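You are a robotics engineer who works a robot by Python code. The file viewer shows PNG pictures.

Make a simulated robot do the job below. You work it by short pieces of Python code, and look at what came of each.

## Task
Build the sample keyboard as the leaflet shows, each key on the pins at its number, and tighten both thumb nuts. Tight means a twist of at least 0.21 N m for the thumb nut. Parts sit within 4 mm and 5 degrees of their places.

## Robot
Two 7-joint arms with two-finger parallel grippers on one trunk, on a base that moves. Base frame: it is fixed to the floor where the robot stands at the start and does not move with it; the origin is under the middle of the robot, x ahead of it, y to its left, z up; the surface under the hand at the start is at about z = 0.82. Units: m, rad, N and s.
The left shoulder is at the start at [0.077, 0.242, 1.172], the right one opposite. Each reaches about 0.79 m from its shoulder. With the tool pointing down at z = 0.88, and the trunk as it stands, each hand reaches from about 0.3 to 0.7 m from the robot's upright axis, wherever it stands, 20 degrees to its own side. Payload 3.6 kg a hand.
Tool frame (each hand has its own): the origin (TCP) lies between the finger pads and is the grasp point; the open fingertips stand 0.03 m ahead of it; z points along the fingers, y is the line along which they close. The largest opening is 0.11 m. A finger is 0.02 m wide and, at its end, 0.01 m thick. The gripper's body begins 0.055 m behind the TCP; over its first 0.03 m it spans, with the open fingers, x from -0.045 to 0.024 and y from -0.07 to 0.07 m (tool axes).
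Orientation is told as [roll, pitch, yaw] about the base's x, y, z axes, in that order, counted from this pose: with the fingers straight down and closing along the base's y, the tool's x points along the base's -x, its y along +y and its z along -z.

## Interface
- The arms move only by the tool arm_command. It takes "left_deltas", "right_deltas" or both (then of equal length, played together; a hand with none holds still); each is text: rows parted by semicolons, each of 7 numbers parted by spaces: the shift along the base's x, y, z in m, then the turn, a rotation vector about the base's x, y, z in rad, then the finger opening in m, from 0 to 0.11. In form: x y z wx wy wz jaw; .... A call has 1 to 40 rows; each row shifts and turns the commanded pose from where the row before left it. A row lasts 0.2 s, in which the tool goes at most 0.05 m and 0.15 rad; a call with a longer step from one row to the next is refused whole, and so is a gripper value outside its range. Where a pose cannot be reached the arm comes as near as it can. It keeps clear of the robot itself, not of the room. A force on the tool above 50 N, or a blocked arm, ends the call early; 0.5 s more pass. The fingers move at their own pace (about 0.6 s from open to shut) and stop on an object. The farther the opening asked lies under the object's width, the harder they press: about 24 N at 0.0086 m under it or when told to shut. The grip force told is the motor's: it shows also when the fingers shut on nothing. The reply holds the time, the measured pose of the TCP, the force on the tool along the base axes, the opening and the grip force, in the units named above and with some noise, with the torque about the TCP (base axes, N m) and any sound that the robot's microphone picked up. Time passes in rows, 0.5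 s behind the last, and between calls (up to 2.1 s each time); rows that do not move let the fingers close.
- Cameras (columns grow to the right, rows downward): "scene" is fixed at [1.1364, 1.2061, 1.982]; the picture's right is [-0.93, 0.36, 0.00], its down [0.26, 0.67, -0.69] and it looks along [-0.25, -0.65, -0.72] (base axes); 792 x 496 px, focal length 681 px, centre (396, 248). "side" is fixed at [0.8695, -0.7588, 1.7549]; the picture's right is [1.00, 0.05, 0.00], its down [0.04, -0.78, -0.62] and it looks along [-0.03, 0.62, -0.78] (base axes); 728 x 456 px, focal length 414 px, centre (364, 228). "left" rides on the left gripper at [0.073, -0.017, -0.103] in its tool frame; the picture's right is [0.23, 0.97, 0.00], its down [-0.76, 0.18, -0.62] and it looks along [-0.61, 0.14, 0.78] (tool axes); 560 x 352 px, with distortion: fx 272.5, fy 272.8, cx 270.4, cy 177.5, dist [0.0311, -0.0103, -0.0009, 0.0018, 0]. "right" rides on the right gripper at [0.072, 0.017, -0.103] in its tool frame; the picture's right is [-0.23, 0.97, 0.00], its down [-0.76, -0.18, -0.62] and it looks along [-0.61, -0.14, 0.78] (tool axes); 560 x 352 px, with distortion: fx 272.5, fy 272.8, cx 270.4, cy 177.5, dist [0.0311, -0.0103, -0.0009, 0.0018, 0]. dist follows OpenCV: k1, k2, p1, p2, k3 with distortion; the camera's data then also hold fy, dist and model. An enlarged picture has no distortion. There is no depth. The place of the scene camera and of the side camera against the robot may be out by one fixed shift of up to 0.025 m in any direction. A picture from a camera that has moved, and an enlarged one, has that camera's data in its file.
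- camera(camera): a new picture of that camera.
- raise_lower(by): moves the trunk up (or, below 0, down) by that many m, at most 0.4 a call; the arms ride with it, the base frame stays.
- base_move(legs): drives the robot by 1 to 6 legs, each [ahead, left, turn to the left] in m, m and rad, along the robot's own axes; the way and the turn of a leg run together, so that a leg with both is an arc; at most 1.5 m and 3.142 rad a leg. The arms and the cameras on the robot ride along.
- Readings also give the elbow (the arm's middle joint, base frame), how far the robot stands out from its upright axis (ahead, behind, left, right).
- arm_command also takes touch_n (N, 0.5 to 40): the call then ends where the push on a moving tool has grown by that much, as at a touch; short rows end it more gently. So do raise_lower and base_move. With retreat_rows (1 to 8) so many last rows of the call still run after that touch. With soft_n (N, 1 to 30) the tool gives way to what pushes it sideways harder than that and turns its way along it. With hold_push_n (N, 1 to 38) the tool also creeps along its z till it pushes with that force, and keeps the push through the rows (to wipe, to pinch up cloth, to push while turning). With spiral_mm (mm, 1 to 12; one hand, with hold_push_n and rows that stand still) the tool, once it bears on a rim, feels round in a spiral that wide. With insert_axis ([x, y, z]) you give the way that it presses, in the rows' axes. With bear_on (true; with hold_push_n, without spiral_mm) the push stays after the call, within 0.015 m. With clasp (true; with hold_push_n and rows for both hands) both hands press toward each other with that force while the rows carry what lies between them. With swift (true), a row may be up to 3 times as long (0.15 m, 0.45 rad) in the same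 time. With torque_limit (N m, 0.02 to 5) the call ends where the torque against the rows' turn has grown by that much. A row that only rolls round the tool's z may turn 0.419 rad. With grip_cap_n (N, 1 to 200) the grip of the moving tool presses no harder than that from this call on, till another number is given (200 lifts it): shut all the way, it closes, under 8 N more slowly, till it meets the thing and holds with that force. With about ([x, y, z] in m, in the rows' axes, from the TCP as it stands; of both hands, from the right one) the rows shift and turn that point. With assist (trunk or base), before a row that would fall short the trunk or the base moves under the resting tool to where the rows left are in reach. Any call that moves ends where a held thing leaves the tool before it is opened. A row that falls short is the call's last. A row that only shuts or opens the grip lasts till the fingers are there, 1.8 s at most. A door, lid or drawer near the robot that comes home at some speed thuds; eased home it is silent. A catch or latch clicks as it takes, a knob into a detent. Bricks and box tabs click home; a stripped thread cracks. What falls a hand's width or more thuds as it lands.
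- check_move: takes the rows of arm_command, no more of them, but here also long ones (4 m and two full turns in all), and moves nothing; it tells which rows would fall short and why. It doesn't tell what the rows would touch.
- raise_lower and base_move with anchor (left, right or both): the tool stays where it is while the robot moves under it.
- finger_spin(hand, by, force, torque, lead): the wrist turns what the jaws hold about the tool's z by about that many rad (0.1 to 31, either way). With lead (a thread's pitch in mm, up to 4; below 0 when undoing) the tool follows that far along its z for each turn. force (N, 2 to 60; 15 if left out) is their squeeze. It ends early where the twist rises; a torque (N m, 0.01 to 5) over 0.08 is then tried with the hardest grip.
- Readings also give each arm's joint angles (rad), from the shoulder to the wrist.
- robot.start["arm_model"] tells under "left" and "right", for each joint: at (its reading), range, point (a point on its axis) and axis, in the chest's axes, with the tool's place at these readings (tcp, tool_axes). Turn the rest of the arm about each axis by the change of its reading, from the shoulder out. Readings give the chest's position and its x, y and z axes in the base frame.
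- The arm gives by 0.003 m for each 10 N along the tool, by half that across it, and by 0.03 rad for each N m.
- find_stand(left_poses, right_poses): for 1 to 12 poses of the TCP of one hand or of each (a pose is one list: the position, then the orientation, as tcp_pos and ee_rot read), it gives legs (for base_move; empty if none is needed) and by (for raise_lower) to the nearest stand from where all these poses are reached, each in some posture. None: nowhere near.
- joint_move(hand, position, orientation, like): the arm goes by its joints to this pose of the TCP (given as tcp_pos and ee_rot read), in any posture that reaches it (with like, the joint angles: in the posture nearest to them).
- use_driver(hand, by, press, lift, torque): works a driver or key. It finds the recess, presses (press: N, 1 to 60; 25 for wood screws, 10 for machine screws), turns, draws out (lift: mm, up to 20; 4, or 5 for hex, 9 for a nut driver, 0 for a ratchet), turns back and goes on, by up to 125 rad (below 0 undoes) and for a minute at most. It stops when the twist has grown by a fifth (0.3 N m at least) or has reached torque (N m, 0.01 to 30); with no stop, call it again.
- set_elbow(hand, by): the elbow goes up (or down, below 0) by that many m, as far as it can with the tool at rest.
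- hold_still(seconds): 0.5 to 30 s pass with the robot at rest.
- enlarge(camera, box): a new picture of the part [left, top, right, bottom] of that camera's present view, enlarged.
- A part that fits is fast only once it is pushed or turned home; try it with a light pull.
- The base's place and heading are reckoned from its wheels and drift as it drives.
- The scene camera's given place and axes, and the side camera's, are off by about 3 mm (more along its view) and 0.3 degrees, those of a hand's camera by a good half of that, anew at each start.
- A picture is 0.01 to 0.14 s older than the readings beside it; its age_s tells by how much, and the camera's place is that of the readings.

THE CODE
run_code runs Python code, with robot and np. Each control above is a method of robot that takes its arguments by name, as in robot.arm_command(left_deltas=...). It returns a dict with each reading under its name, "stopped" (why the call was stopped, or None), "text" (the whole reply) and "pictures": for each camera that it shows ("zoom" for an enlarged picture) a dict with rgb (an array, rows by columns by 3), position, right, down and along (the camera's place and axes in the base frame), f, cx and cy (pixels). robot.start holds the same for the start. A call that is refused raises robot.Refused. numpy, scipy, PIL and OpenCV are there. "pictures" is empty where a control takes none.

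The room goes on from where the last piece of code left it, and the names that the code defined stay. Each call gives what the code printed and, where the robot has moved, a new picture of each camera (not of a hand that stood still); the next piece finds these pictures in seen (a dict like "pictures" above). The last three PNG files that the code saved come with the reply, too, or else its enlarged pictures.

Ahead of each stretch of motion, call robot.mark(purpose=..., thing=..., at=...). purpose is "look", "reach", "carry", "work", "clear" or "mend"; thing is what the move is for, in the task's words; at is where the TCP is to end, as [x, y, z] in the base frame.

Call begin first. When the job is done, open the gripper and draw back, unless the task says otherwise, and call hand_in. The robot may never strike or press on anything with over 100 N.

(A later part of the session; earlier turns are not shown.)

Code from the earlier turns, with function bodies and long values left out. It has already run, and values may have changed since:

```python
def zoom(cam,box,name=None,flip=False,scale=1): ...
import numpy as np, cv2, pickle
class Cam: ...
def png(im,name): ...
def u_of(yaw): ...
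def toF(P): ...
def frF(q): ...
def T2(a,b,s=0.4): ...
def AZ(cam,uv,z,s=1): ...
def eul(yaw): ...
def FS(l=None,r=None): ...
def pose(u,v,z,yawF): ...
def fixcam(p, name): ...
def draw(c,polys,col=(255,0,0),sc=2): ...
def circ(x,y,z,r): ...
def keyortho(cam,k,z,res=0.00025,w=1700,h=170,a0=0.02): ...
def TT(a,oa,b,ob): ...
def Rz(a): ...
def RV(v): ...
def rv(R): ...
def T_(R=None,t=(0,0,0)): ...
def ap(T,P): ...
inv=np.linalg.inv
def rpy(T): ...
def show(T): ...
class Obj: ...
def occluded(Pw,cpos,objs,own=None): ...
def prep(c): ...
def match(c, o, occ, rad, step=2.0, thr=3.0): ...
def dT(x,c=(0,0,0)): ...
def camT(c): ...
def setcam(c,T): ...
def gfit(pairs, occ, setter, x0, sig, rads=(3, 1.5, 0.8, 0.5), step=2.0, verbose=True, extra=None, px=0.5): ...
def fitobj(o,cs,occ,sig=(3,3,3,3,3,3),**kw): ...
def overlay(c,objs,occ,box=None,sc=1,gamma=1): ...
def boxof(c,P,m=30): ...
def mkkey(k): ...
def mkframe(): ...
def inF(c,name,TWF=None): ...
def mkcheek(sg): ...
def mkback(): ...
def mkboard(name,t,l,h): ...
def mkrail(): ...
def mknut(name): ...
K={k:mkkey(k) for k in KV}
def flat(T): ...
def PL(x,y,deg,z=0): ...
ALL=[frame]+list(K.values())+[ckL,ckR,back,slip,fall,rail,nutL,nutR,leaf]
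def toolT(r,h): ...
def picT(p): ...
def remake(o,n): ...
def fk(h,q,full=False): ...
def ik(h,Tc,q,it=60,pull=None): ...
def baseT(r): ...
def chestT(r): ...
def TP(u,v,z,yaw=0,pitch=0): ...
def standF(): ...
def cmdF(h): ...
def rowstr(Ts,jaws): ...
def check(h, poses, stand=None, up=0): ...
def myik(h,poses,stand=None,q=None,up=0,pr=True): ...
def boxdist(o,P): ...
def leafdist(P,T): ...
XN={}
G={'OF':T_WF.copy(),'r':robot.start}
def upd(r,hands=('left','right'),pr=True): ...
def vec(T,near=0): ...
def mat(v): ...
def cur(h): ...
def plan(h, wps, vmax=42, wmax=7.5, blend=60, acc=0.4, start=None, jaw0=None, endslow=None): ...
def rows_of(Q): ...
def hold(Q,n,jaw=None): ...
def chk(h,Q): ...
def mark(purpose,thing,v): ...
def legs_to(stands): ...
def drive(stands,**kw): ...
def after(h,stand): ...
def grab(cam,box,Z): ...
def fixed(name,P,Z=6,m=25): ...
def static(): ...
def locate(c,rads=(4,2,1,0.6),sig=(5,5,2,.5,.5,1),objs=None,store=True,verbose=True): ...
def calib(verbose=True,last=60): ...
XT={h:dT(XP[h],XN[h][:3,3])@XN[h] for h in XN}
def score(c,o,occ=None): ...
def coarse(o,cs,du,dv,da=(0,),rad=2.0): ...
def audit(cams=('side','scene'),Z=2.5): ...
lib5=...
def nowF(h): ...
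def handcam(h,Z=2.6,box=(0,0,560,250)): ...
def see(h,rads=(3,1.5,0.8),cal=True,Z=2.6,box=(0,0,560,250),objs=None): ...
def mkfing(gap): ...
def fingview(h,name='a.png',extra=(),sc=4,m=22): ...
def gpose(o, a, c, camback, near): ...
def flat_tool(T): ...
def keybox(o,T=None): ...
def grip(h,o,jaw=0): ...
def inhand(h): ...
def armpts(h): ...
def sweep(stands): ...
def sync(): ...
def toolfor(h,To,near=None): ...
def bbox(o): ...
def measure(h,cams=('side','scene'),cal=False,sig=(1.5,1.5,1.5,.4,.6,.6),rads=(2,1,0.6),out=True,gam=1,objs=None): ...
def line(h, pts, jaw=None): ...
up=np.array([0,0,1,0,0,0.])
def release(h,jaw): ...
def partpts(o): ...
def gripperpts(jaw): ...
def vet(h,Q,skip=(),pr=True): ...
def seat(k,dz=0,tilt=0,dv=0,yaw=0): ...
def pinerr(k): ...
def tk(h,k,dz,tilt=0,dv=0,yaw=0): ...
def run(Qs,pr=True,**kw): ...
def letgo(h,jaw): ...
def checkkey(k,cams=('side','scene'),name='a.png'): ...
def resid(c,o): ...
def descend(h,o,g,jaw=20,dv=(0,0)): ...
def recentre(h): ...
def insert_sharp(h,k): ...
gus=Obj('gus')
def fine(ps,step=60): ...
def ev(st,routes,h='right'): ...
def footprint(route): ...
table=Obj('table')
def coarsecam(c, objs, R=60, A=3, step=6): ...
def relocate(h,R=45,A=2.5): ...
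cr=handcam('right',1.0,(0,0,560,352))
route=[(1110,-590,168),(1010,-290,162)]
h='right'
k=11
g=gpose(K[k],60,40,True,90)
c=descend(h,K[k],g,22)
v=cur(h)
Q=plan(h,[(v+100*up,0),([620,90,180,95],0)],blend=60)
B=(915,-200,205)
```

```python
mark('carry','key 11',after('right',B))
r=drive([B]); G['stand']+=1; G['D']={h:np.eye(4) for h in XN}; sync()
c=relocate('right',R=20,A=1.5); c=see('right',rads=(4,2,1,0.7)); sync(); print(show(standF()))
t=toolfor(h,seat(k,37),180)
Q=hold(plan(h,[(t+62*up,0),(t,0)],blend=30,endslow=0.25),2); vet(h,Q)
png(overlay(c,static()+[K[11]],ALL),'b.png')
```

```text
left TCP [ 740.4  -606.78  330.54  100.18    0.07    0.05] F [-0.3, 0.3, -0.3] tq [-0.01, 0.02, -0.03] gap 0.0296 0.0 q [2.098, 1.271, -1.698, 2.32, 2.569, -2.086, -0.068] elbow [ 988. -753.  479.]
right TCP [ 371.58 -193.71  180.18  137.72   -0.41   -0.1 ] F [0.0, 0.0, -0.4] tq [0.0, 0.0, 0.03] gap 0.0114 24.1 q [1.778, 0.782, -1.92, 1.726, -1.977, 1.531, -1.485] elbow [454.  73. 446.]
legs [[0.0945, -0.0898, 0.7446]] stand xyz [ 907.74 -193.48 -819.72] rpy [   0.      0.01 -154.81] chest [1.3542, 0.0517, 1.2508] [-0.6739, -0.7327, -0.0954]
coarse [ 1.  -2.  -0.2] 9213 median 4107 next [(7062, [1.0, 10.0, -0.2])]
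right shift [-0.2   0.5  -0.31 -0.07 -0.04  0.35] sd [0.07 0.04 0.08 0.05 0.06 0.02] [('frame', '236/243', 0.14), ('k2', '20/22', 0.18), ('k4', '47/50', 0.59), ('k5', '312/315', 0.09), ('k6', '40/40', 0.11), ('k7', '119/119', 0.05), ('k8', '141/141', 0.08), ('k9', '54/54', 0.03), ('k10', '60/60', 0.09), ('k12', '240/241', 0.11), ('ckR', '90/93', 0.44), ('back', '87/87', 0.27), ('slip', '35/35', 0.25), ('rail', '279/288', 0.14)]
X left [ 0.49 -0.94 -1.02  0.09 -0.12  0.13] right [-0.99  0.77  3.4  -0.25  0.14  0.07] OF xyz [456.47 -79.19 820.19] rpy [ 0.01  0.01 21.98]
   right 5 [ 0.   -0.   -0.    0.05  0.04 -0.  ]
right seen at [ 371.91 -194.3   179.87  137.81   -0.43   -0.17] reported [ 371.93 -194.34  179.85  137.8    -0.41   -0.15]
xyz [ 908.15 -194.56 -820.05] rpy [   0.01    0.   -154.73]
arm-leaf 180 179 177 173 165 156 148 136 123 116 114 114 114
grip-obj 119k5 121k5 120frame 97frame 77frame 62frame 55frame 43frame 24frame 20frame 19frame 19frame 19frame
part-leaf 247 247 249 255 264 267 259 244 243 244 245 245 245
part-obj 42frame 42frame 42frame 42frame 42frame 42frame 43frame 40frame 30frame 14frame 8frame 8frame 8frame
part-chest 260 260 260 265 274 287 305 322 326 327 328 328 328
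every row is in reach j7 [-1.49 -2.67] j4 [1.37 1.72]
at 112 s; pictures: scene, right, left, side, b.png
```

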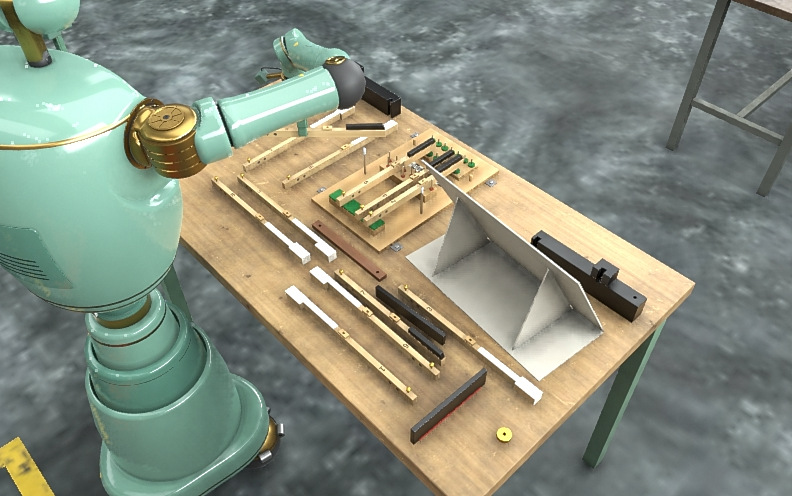

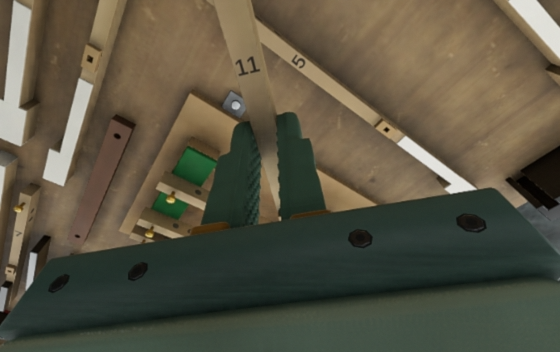

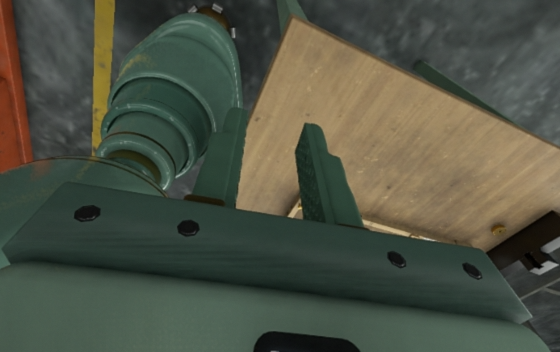

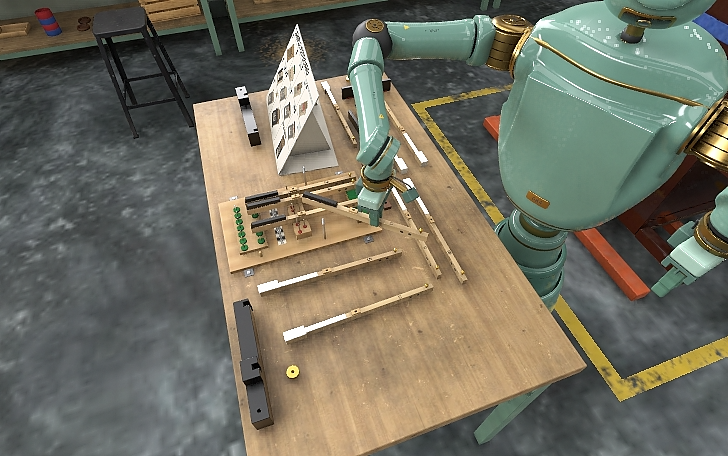

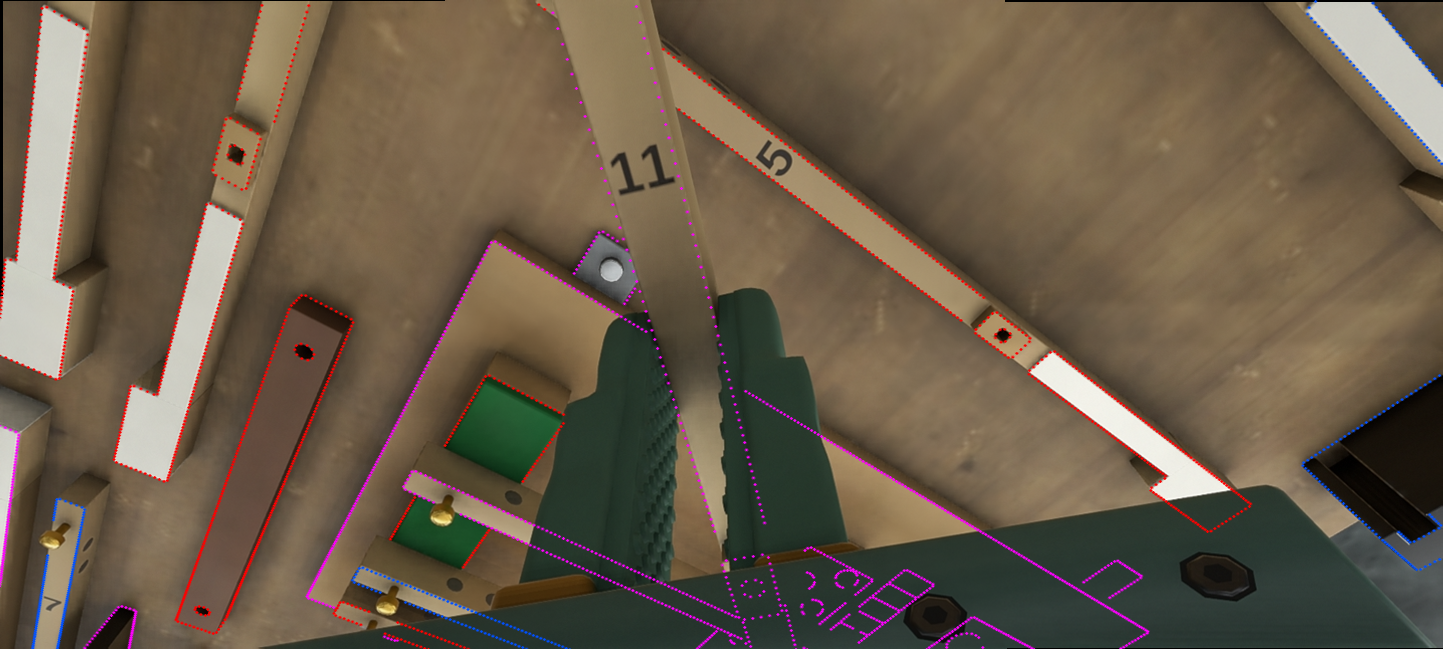

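```python
mark('carry','key 11',t-37*up); r=run({h:Q})
def refit(ks,fs=None):
    fs=fs or [fixed(n,[[20,-90,30],[20,90,30],[410,-90,30],[410,90,30],[20,90,120],[410,90,120],[20,-90,120]]) for n in ('side','scene')]
    for k in ks:
        o=K[k]; x,sd,info=fitobj(o,fs,ALL,sig=(1,1,1,.5,1,.6),rads=(1.5,0.8,.5),verbose=False); print(k,show(o.T),[i[2:] for i in info],end=' '); pinerr(k)
    return fs
fs=refit([2,4,9])
c,fs=measure(h,cal=True); pinerr(k)
```

```text
TEXT: ["right joints allow a turn about the tool's z of: [5.76, -0.349]"]
right rows 12 read-cmd [-0.88 -0.37  0.14 -0.31  0.01 -0.22] F [-0.21, -0.09, -0.94] tq [0.05, -0.01, -0.04] gap 0.0114 q [1.681, 0.93, -2.019, 1.368, -1.852, 1.351, -2.658] elbow [472. 119. 418.]
2 xyz [216.06  60.65  37.26] rpy [-0.5   0.14  0.01] [('190/201', 0.13), ('264/264', 0.09)] key 2 bal du -0.34 dv -0.45 z 37.3 | front du -0.34 dv -0.47 z 37.6
4 xyz [216.21  32.12  36.98] rpy [-0.35 -0.   -0.21] [('201/215', 0.19), ('274/275', 0.1)] key 4 bal du -0.19 dv -0.78 z 37.0 | front du -0.19 dv -0.33 z 37.0
9 xyz [217.   -35.16  37.06] rpy [-0.24  0.    0.18] [('278/289', 0.12)] key 9 bal du 0.60 dv 0.09 z 37.1 | front du 0.60 dv -0.29 z 37.1
right shift [-1.16 -0.35 -0.06  0.11 -0.01 -0.09] sd [0.09 0.04 0.05 0.04 0.08 0.05] [('frame', '255/293', 0.07), ('k2', '167/169', 0.09), ('k4', '165/176', 0.12), ('k5', '159/163', 0.14), ('k9', '93/94', 0.11), ('ckR', '10/10', 0.23)]
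X left [ 0.48 -0.97 -1.01  0.1  -0.11  0.14] right [-1.02  0.79  3.41 -0.23  0.15  0.08] OF xyz [456.58 -79.14 820.29] rpy [ 0.    0.01 21.98]
   right 5 [ 0.13 -0.01  0.14 -0.06  0.03  0.06]
right seen at [274.91 -62.55 114.62 179.66   0.06   0.07] reported [275.04 -62.52 114.76 179.68   0.03   0.07]
[('side', 'k11', '261/270', 0.16), ('scene', 'k11', '253/259', 0.15), ('right', 'k11', '74/76', 0.09)] sd [0.1  0.06 0.07 0.38 0.07 0.07]
k11 by hand xyz [215.41 -62.16  73.64] rpy [ 0.06 -0.21 -0.34] | fitted xyz [215.52 -62.25  73.72] rpy [ 0.01 -0.18 -0.4 ]
tool in part: xyz [59.51  0.12 40.72] rpy [0.05 0.24 0.06]
key 11 bal du -0.88 dv -0.14 z 73.7 | front du -0.87 dv 0.71 z 73.3
at 115 s; pictures: scene, right, side, b.png, a.png
```

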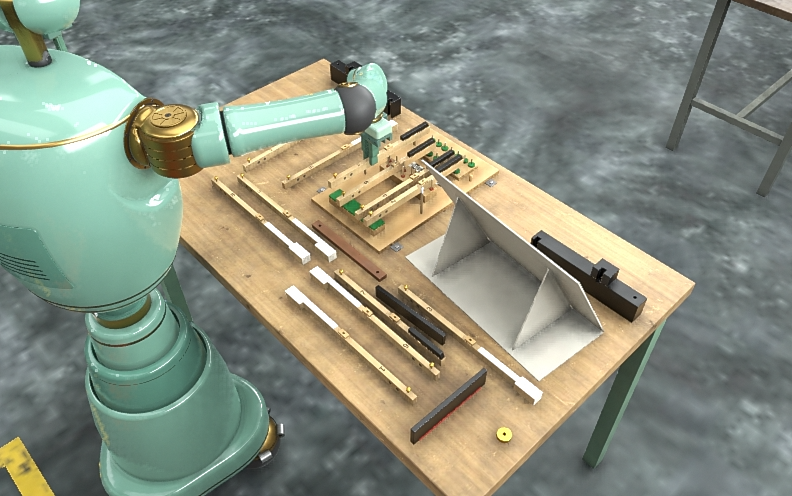

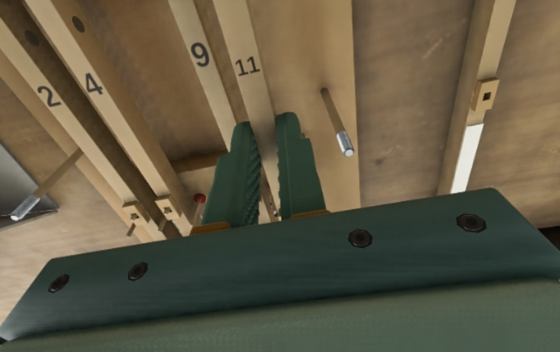

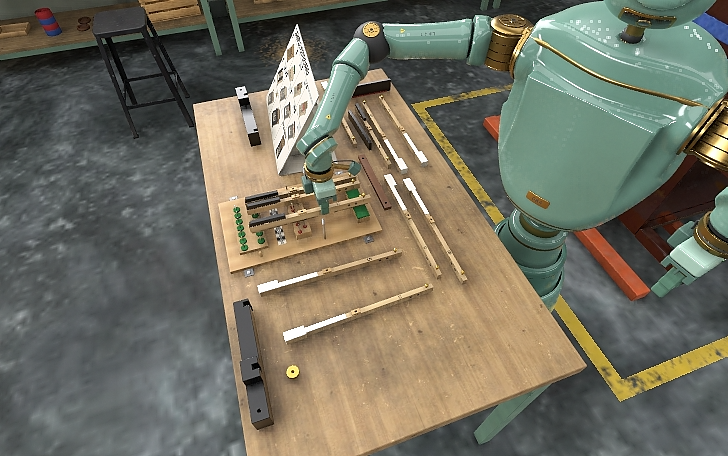

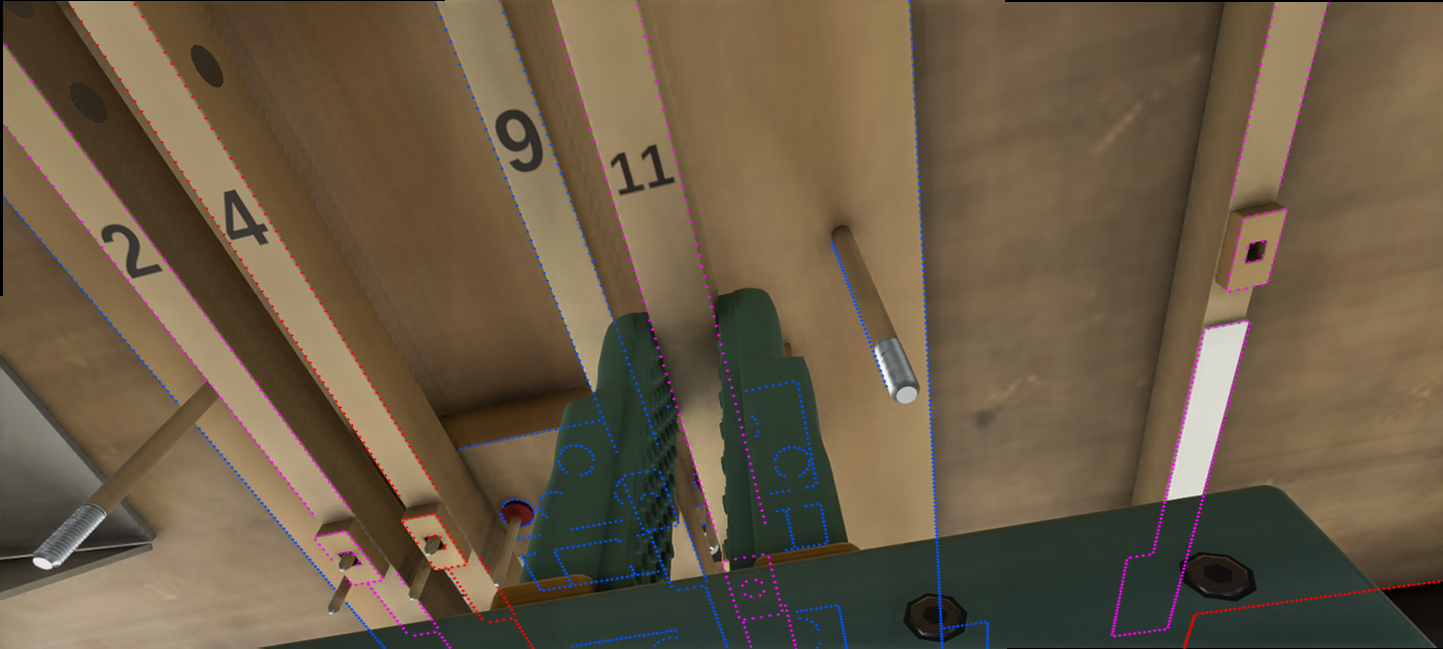

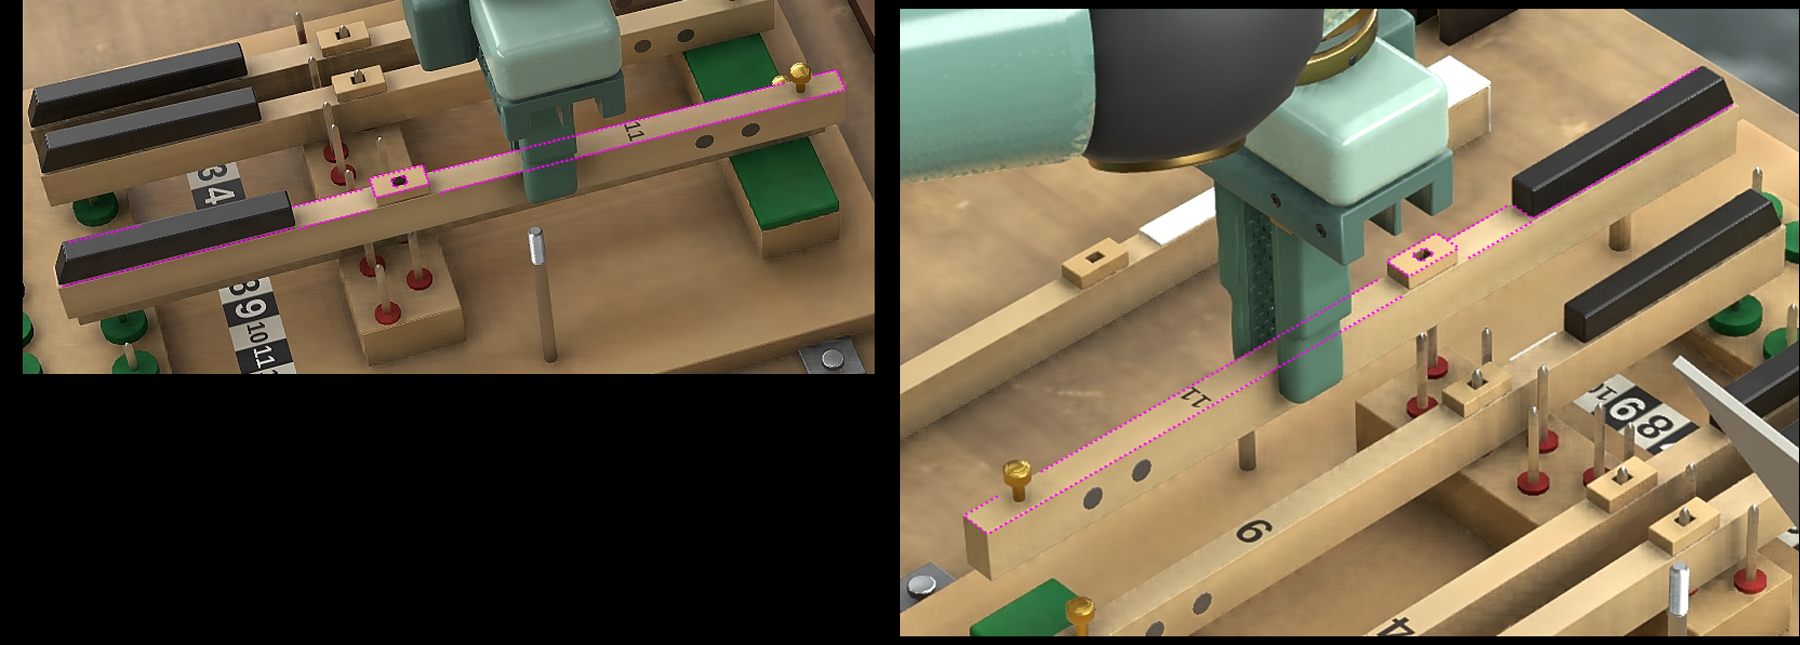

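```python
r=insert_sharp('right',11)
```

```text
TEXT: ["right joints allow a turn about the tool's z of: [5.76, -0.349]"]
right rows 17 read-cmd [1.73 1.26 0.42 0.18 0.02 0.23] F [0.2, -1.0, -0.3] tq [0.0, -0.02, 0.05] gap 0.0114 q [1.592, 0.904, -2.009, 1.321, -1.847, 1.264, -2.642] elbow [471. 111. 401.]
right shift [ 0.87  0.79  0.58 -0.1   0.02  0.04] sd [0.14 0.05 0.05 0.04 0.08 0.06] [('frame', '191/276', 0.1), ('k2', '93/94', 0.09), ('k4', '126/127', 0.17), ('k5', '119/133', 0.09), ('k9', '74/100', 0.13)]
right seen at [276.79 -61.36  78.4  180.26   0.02   0.48] reported [277.77 -60.92  78.39 180.26   0.05   0.48]
[('side', 'k11', '251/262', 0.07), ('scene', 'k11', '245/256', 0.15), ('right', 'k11', '78/104', 0.05)] sd [0.12 0.05 0.07 0.38 0.07 0.06]
k11 by hand xyz [217.11 -61.7   37.93] rpy [-0.03  0.24  0.2 ] | fitted xyz [217.26 -61.77  38.39] rpy [-0.05  0.27  0.12]
tool in part: xyz [59.34  0.25 40.3 ] rpy [0.06 0.22 0.14]
key 11 bal du 0.86 dv 0.34 z 38.4 | front du 0.87 dv 0.08 z 39.0
at 119 s; pictures: scene, right, side, b.png, a.png
```

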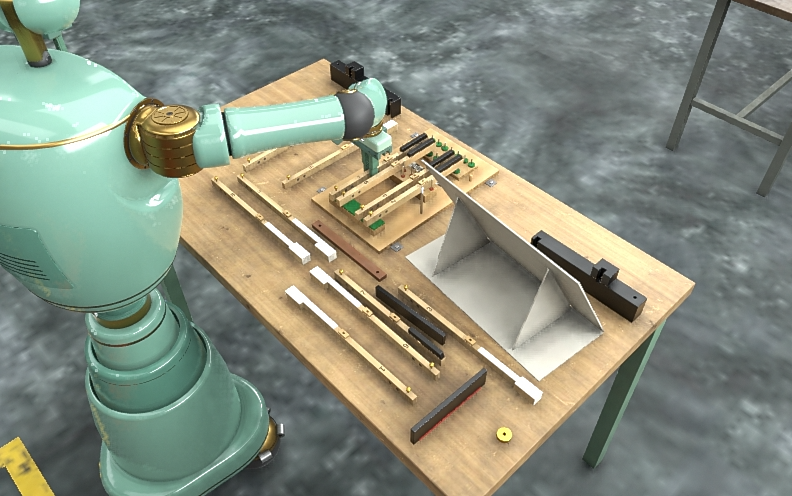

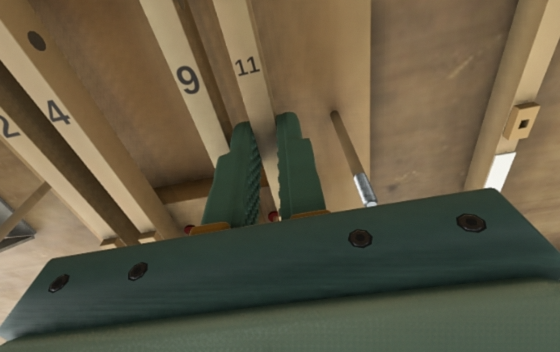

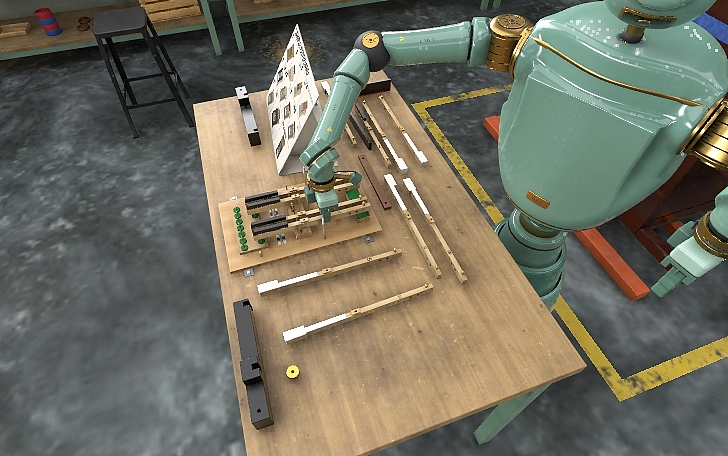

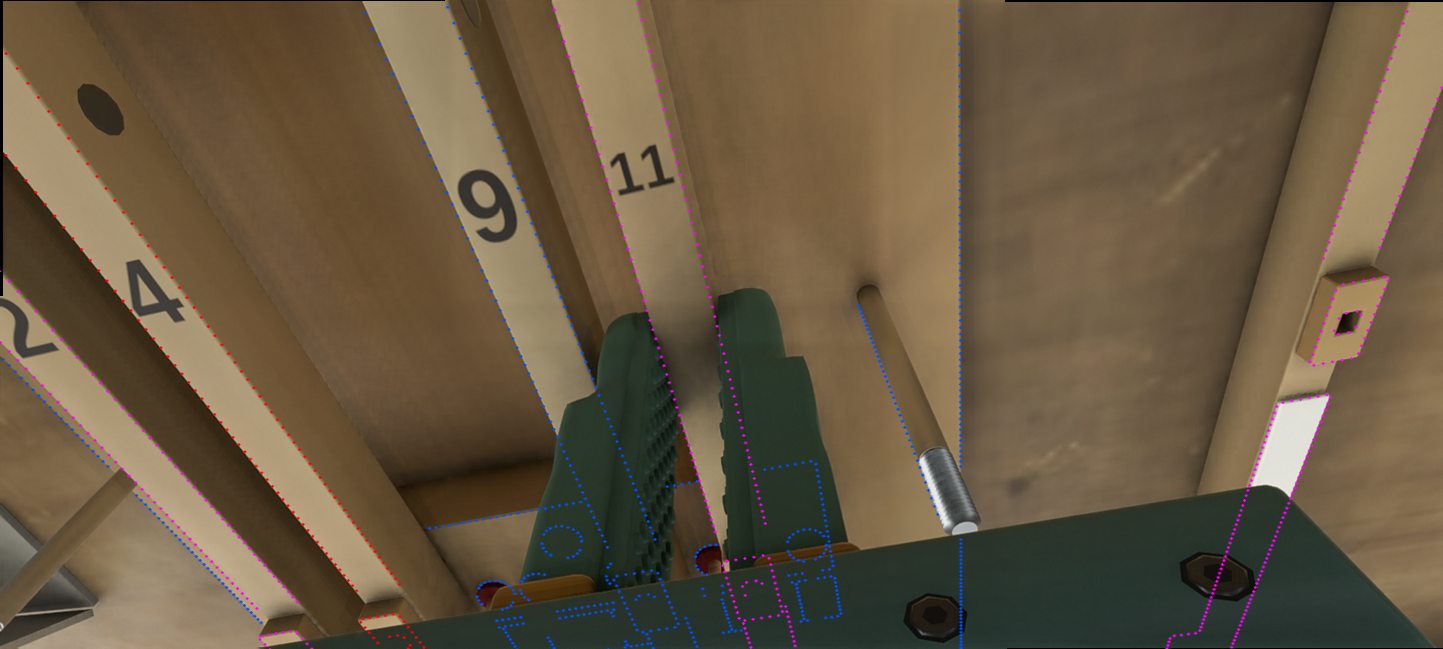

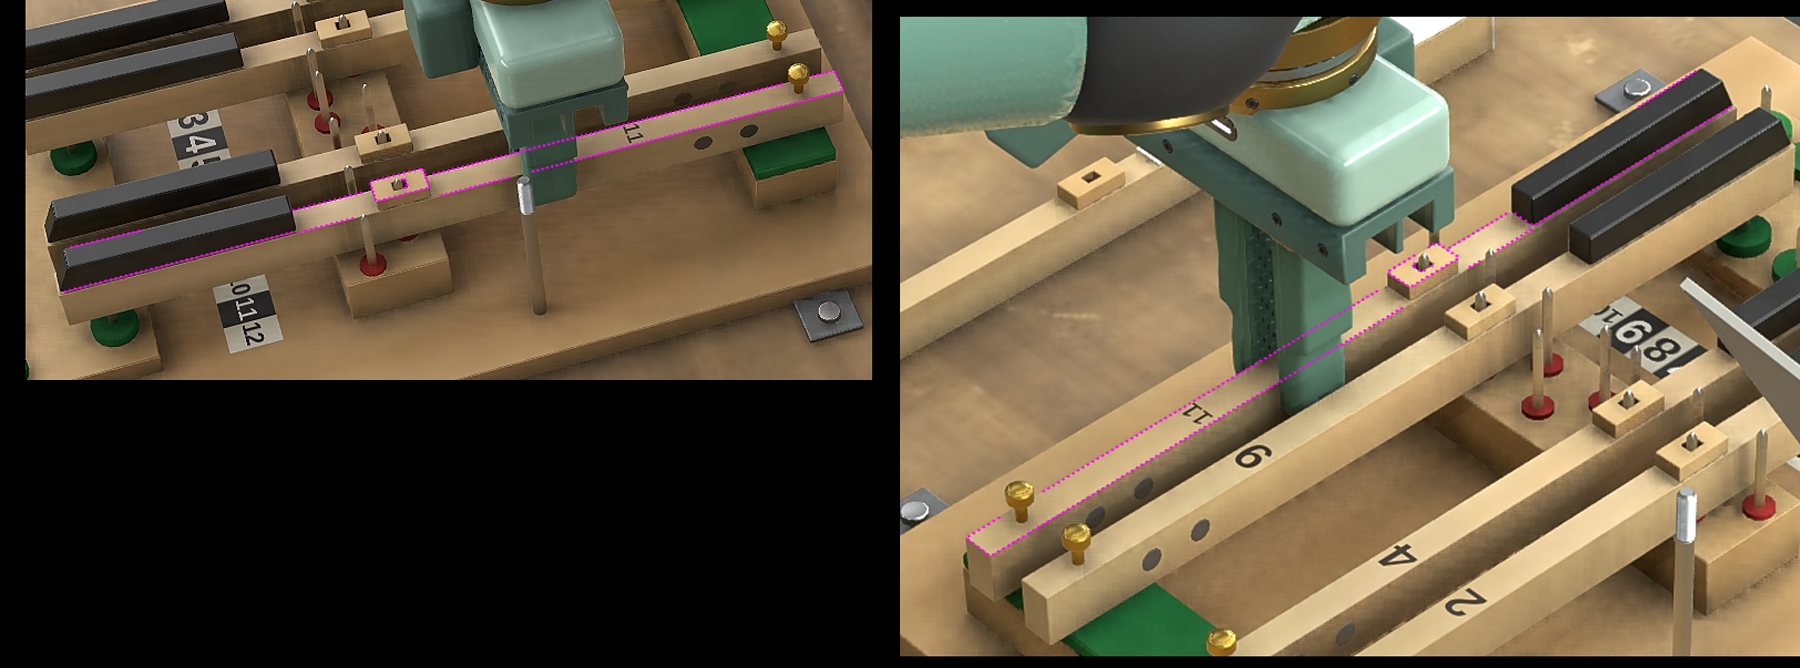

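```python
def gripperpts(jaw):
    P=[[x,s*y,z] for x in (-10,10) for s in (1,-1) for y,z in ((jaw/2,30),(jaw/2+11,30),(jaw/2+12,15),(jaw/2+12,2),(jaw/2+17,0),(jaw/2+19,-20),(jaw/2+22,-50))]
    P+=[[x,y,z] for x in (-45,-10,24) for y in np.linspace(-70,70,8) for z in (-55,-95)]+[[x,y,-85] for x in (55,92) for y in (-35,0,35)]
    return np.array(P,float)
def slowend(Q,v_end,n=(12,8,5,2.5,1)):
    # Q ends sum(n) above v_end; go on down gently
    E=[np.r_[v_end+(sum(n)-s)*up,Q[-1,6]] for s in np.cumsum(n)]; return np.vstack([Q,E])
def approach(h,wps,t,jaw,blend=55,n=(14,10,6,3,1),rise=40,still=2):
    bl=list(np.broadcast_to(blend,(len(wps),)))+[rise*0.95]
    Q=plan(h,list(wps)+[(t+(sum(n)+rise)*up,jaw),(t+sum(n)*up,jaw)],blend=bl,endslow=0.75)
    return hold(slowend(Q,t,n),still)
v=cur(h); k=7; g=gpose(K[k],60,39.5,True,90)
mark('clear','key 11',v+60*up)
letgo(h,16.5); K[11].T=seat(11)
Q=approach(h,[(v+100*up,18),([470,20,175,115],18)],g+36*up,18,blend=[55,90]); vet(h,Q)
mark('reach','key 7',g); r=run({h:Q})
fs=refit([2,4,9,11]); c=see(h); print(resid(c,K[k])); png(overlay(c,static(),ALL),'b.png')
```

```text
TEXT: ["right joints allow a turn about the tool's z of: [5.76, -0.349]"]
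arm-leaf 100 103 113 129 137 136 130 129 132 139 145 141 130 105 88 85 92 104 112 119 123 126 128 128 128 128
grip-obj 1k9 2k9 18frame 37frame 65frame 79frame 79k9 75k9 74k9 75k9 80k9 82k4 91k2 103k2 98k7 97k7 91slip 66slip 48slip 34slip 24slip 18slip 15slip 14slip 14slip 14slip
every row is in reach j7 [-2.65 -1.54] j4 [1.31 2.32]
TEXT: ["right joints allow a turn about the tool's z of: [5.061, -1.571]"]
right rows 25 read-cmd [ 1.17 -1.79  1.5   0.38  0.02 -0.16] F [0.44, -0.08, -0.17] tq [-0.02, 0.02, 0.01] gap 0.0177 q [1.92, 2.229, -2.232, 2.021, -2.351, 1.471, -1.665] elbow [796. 301. 371.]
2 xyz [216.09  60.63  37.23] rpy [-0.52  0.18  0.04] [('287/290', 0.08), ('186/206', 0.09)] key 2 bal du -0.31 dv -0.47 z 37.2 | front du -0.30 dv -0.55 z 37.6
4 xyz [216.22  32.18  37.02] rpy [-0.32  0.05 -0.18] [('277/290', 0.14), ('202/204', 0.1)] key 4 bal du -0.18 dv -0.72 z 37.0 | front du -0.18 dv -0.33 z 37.1
9 xyz [216.95 -35.    37.24] rpy [-0.32  0.11  0.38] [('290/290', 0.07), ('289/289', 0.12)] key 9 bal du 0.55 dv 0.25 z 37.2 | front du 0.55 dv -0.55 z 37.5
11 xyz [217.21 -61.79  37.22] rpy [-0.01  0.13  0.16] [('271/283', 0.06), ('286/289', 0.11)] key 11 bal du 0.81 dv 0.32 z 37.2 | front du 0.81 dv -0.02 z 37.5
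right shift [ 0.07 -1.16  0.52 -0.38  0.01  0.08] sd [0.05 0.09 0.12 0.15 0.11 0.07] [('k1', '178/182', 0.1), ('k3', '89/89', 0.05), ('k6', '91/91', 0.08), ('k7', '111/114', 0.1), ('slip', '101/102', 0.27)]
X left [ 0.62 -0.88 -1.    0.1  -0.11  0.26] right [-0.98  0.97  3.4  -0.25  0.17  0.21] OF xyz [456.8  -78.51 820.16] rpy [-0.01  0.02 21.86]
   right 5 [ 0.54 -0.06 -0.63  0.44 -0.03  0.01]
right seen at [532.06 234.97  75.9   90.97  -0.02  -0.17] reported [532.58 234.85  75.4   90.95   0.06  -0.18]
(111, 114, 0.1)
at 124 s; pictures: scene, right, side, b.png
```

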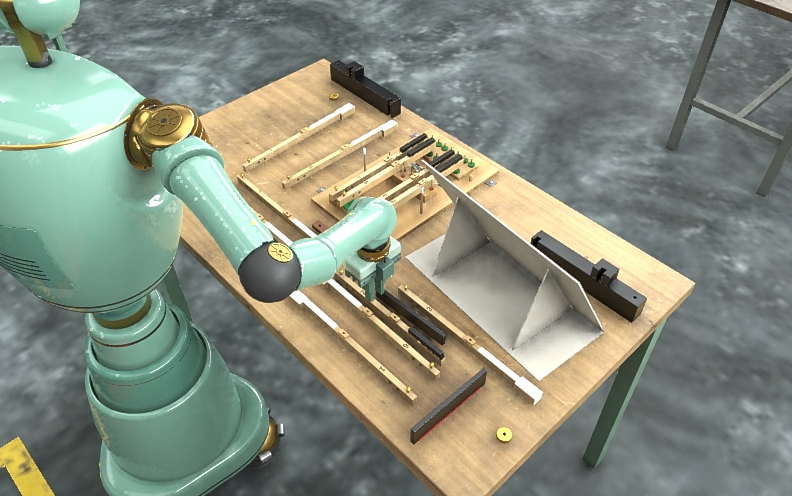

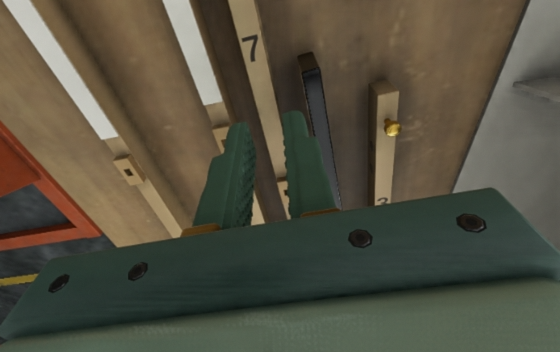

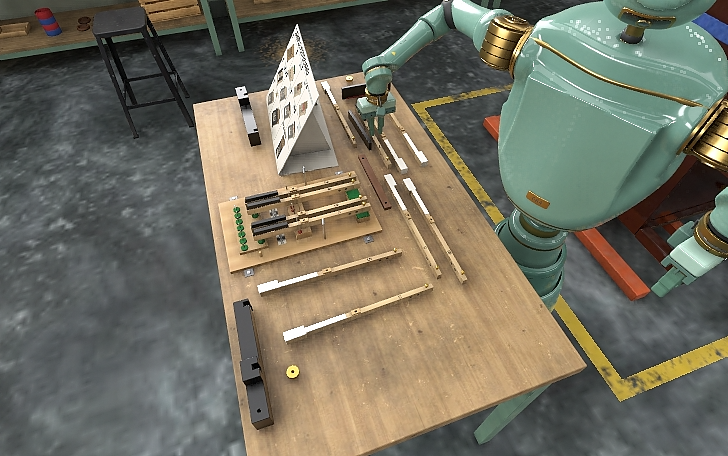

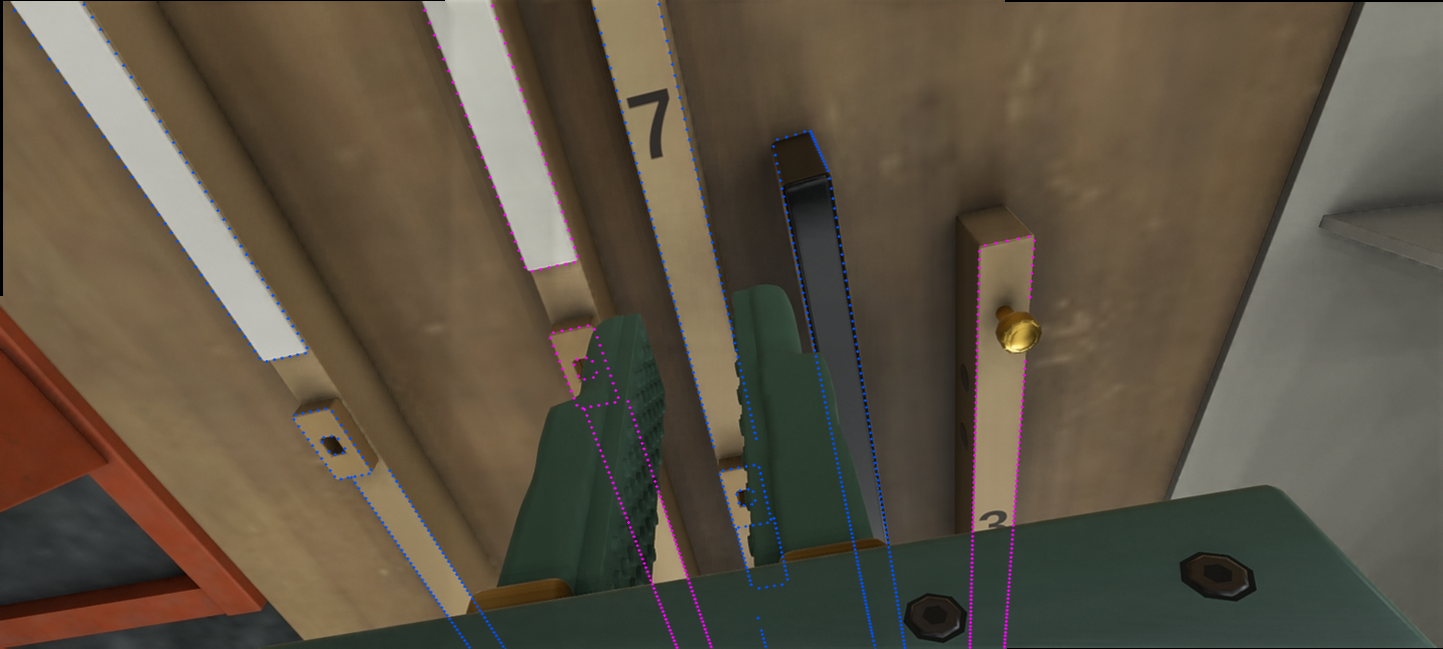

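```python
XP={'left':np.array([0.5,-1.0,-1.0,0.1,-0.11,0.1]),'right':np.array([-1.0,0.65,3.4,-0.24,0.15,0.06])}
lib5=lib5.replace("[.7,.7,1,.3,.3,.3]","[.1,.05,.1,.02,.02,.02]")
open('lib5.py','w').write(lib5); exec(lib5); Tc=nowF(h)@XT[h]; calib(1); G['D'][h]=Tc@inv(XT[h])@inv(inv(G['OF'])@G['tool'][h])
c=descend(h,K[k],g,17.7)
grip(h,K[k]); print(inhand(h)); recentre(h)
t=toolfor(h,seat(k,37),180); v=cur(h)
Q=approach(h,[(v+110*up,0),([480,10,175,95],0),([370,-20,178,150],0)],t,0,blend=[55,60,60],rise=25); vet(h,Q)
print('gus',min(boxdist(gus,ap(mat(q)@G['inhand'][h],partpts(K[k]))).min() for q in Q))
```

```text
X left [ 0.49 -1.   -1.    0.1  -0.11  0.1 ] right [-1.    0.69  3.4  -0.25  0.15  0.07] OF xyz [456.75 -78.73 820.2 ] rpy [-0.01  0.02 21.91]
   right 5 [ 1.07 -0.31 -0.63  0.45 -0.04  0.07]
right shift [-0.   -0.    0.04 -0.1   0.01 -0.  ] sd [0.04 0.09 0.1  0.09 0.08 0.05] [('k1', '179/182', 0.05), ('k3', '89/89', 0.05), ('k6', '91/91', 0.09), ('k7', '110/113', 0.1), ('slip', '101/103', 0.27)]
right seen at [531.88 234.95  75.92  90.89  -0.09  -0.17] reported [532.92 234.53  75.39  90.9    0.06  -0.18]
k7 match 111 114 0.1
TEXT: ["right joints allow a turn about the tool's z of: [5.061, -1.745]"]
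right rows 6 read-cmd [-0.28  0.06 -0.27  0.09  0.23  0.1 ] F [0.1, -0.8, -0.5] tq [0.0, -0.02, 0.01] gap 0.0177 q [2.007, 2.215, -2.388, 1.948, -2.388, 1.377, -1.618] elbow [788. 297. 352.]
right shift [-0.07 -0.76 -0.22 -0.05  0.02 -0.14] sd [0.05 0.11 0.1  0.1  0.08 0.07] [('k1', '114/116', 0.12), ('k3', '49/49', 0.08), ('k6', '67/68', 0.06), ('k7', '94/94', 0.12), ('slip', '71/77', 0.24), ('rail', '7/7', 0.22)]
right seen at [531.85 235.25  39.27  90.46   0.2    0.11] reported [532.64 235.75  38.71  90.55   0.37   0.09]
match 94 94 0.12 err [-0.03 -0.76 -0.23  0.01  0.2   0.11]
TEXT: ["right joints allow a turn about the tool's z of: [5.061, -1.745]"]
gap 0.0114 24.2 F [0.9, 0.1, 1.8]
tool in part: xyz [60.76 -0.04 39.27] rpy [-0.11  0.2   0.01]
arm-leaf 134 132 129 109 95 88 89 101 123 149 158 153 147 141 136 131 123 115 109 108 103 95 88 84 81 80 80 80 80
grip-obj 6slip 7slip 15slip 55slip 86slip 100slip 114k6 112k2 106k2 97k4 90k4 85k4 80k9 76k9 75k9 76k9 76k9 79k9 88k9 87k9 78k9 60k9 46k9 36k9 30k9 27k9 26k9 26k9 26k9
part-leaf 250 246 233 212 193 181 172 163 153 126 92 60 35 34 55 85 118 149 172 186 189 189 190 190 191 191 191 191 191
part-obj 17k6 17k6 18slip 47k6 77slip 86slip 90slip 93k3 95k3 92gus 76gus 67k2 65k2 59frame 43frame 44frame 59frame 66k9 64k9 63k9 56k9 39k9 27k9 17frame 12frame 9frame 8frame 8frame 8frame
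part-chest 274 274 273 270 260 247 237 230 227 226 225 225 226 228 232 239 249 265 286 308 332 336 337 337 338 338 338 338 338
every row is in reach j7 [-1.46 -2.8 ] j4 [1.39 2.36]
gus 74.33340041466153
at 127 s; pictures: scene, right, side, 720_zoom.png, 721_zoom.png, 722_zoom.png
```

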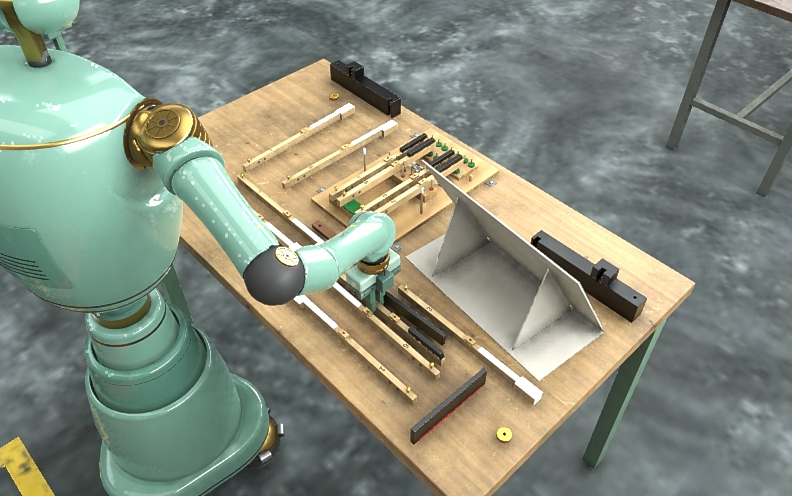

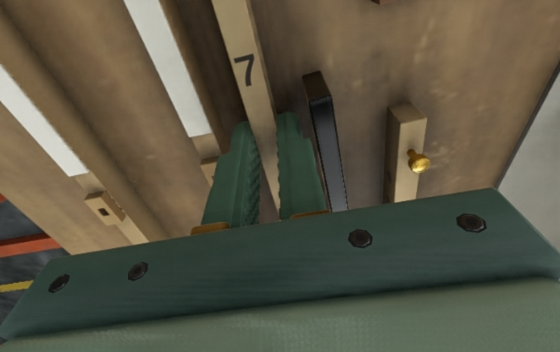

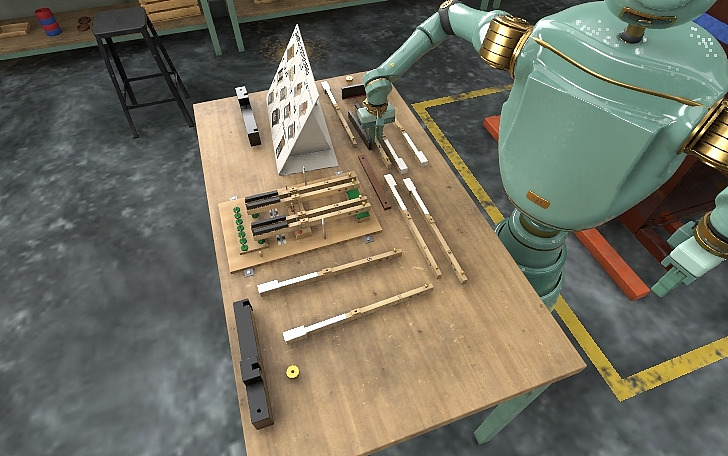

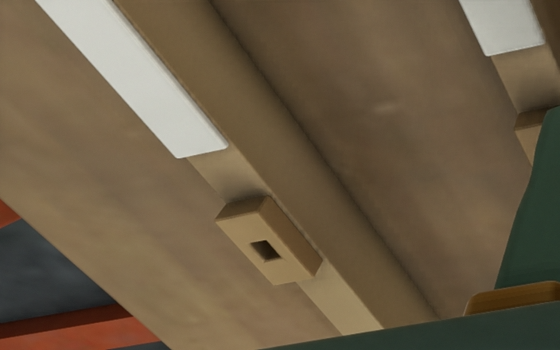

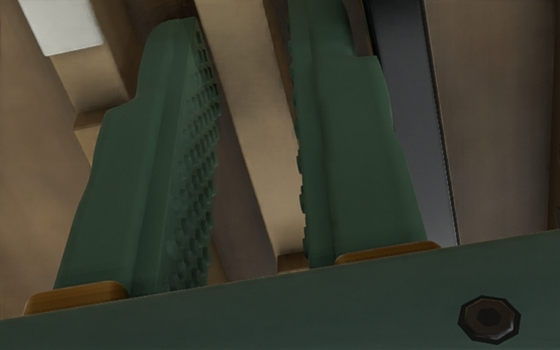

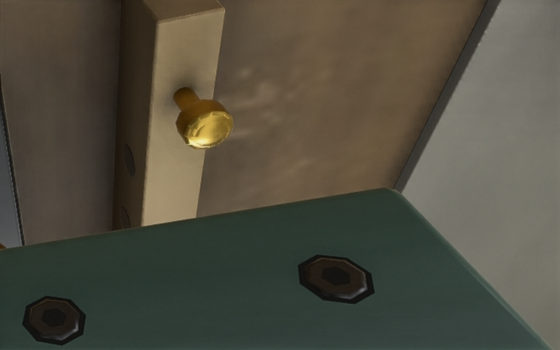

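```python
Q=approach(h,[(v+110*up,0),([480,-5,175,95],0),([375,-35,178,150],0)],t,0,blend=[55,60,60],rise=25); vet(h,Q)
mark('carry','key 7',t-37*up); r=run({h:Q})
c,fs=measure(h,cal=True); pinerr(k)
```

```text
arm-leaf 134 132 128 108 95 89 91 105 129 157 162 156 150 144 138 133 128 122 117 112 104 96 89 85 82 81 81 81 81
grip-obj 6slip 7slip 16slip 56slip 87slip 101slip 113k6 112k2 107k2 100k4 92k9 84k9 78k9 75k9 75k9 76k9 75k9 77k9 85k9 87k9 78k9 60k9 46k9 36k9 30k9 27k9 26k9 26k9 26k9
part-leaf 250 245 232 212 192 182 173 165 156 135 100 69 49 48 67 95 126 156 178 189 189 189 190 190 191 191 191 191 191
part-obj 17k6 17k6 18slip 48k6 78slip 86slip 90slip 92k3 95k3 96k2 77k2 67k2 65k2 58frame 43frame 45frame 64frame 65k9 64k9 63k9 56k9 39k9 27k9 17frame 12frame 9frame 8frame 8frame 8frame
part-chest 274 274 273 270 259 245 235 228 225 224 223 222 222 223 226 231 242 258 281 305 331 336 337 337 338 338 338 338 338
every row is in reach j7 [-1.46 -2.8 ] j4 [1.39 2.37]
TEXT: ["right joints allow a turn about the tool's z of: [5.76, -0.175]"]
right rows 28 read-cmd [-0.89  2.65 -0.98 -0.66 -0.2  -0.07] F [0.12, -0.37, -0.42] tq [-0.01, 0.01, -0.01] gap 0.0114 q [1.745, 1.038, -2.124, 1.393, -1.798, 1.293, -2.737] elbow [485. 150. 427.]
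right shift [-0.92  1.38 -1.16  0.2  -0.    0.09] sd [0.11 0.03 0.06 0.04 0.08 0.05] [('frame', '301/341', 0.07), ('k2', '141/151', 0.03), ('k4', '92/93', 0.09), ('k5', '93/93', 0.18), ('k9', '120/126', 0.13), ('k11', '145/156', 0.11), ('ckR', '10/10', 0.48)]
X left [ 0.49 -1.   -1.    0.1  -0.11  0.1 ] right [-1.01  0.69  3.4  -0.25  0.15  0.07] OF xyz [457.15 -78.46 819.96] rpy [-0.01  0.02 21.91]
   right 5 [ 0.71  0.95 -0.91  0.1  -0.03  0.07]
right seen at [276.24  -7.18 111.99 179.41  -0.08   0.13] reported [276.94  -6.3  111.09 179.43  -0.03   0.11]
[('side', 'k7', '261/270', 0.11), ('scene', 'k7', '257/257', 0.14), ('right', 'k7', '73/75', 0.02)] sd [0.11 0.06 0.06 0.38 0.07 0.06]
k7 by hand xyz [215.53  -6.61  72.64] rpy [-0.08 -0.07 -0.59] | fitted xyz [215.01  -6.83  72.45] rpy [-0.15 -0.13 -0.52]
tool in part: xyz [61.31  0.11 39.4 ] rpy [ 0.07  0.25 -0.07]
key 7 bal du -1.39 dv 1.57 z 72.4 | front du -1.38 dv 2.68 z 72.2
at 133 s; pictures: scene, right, side, b.png, a.png
```

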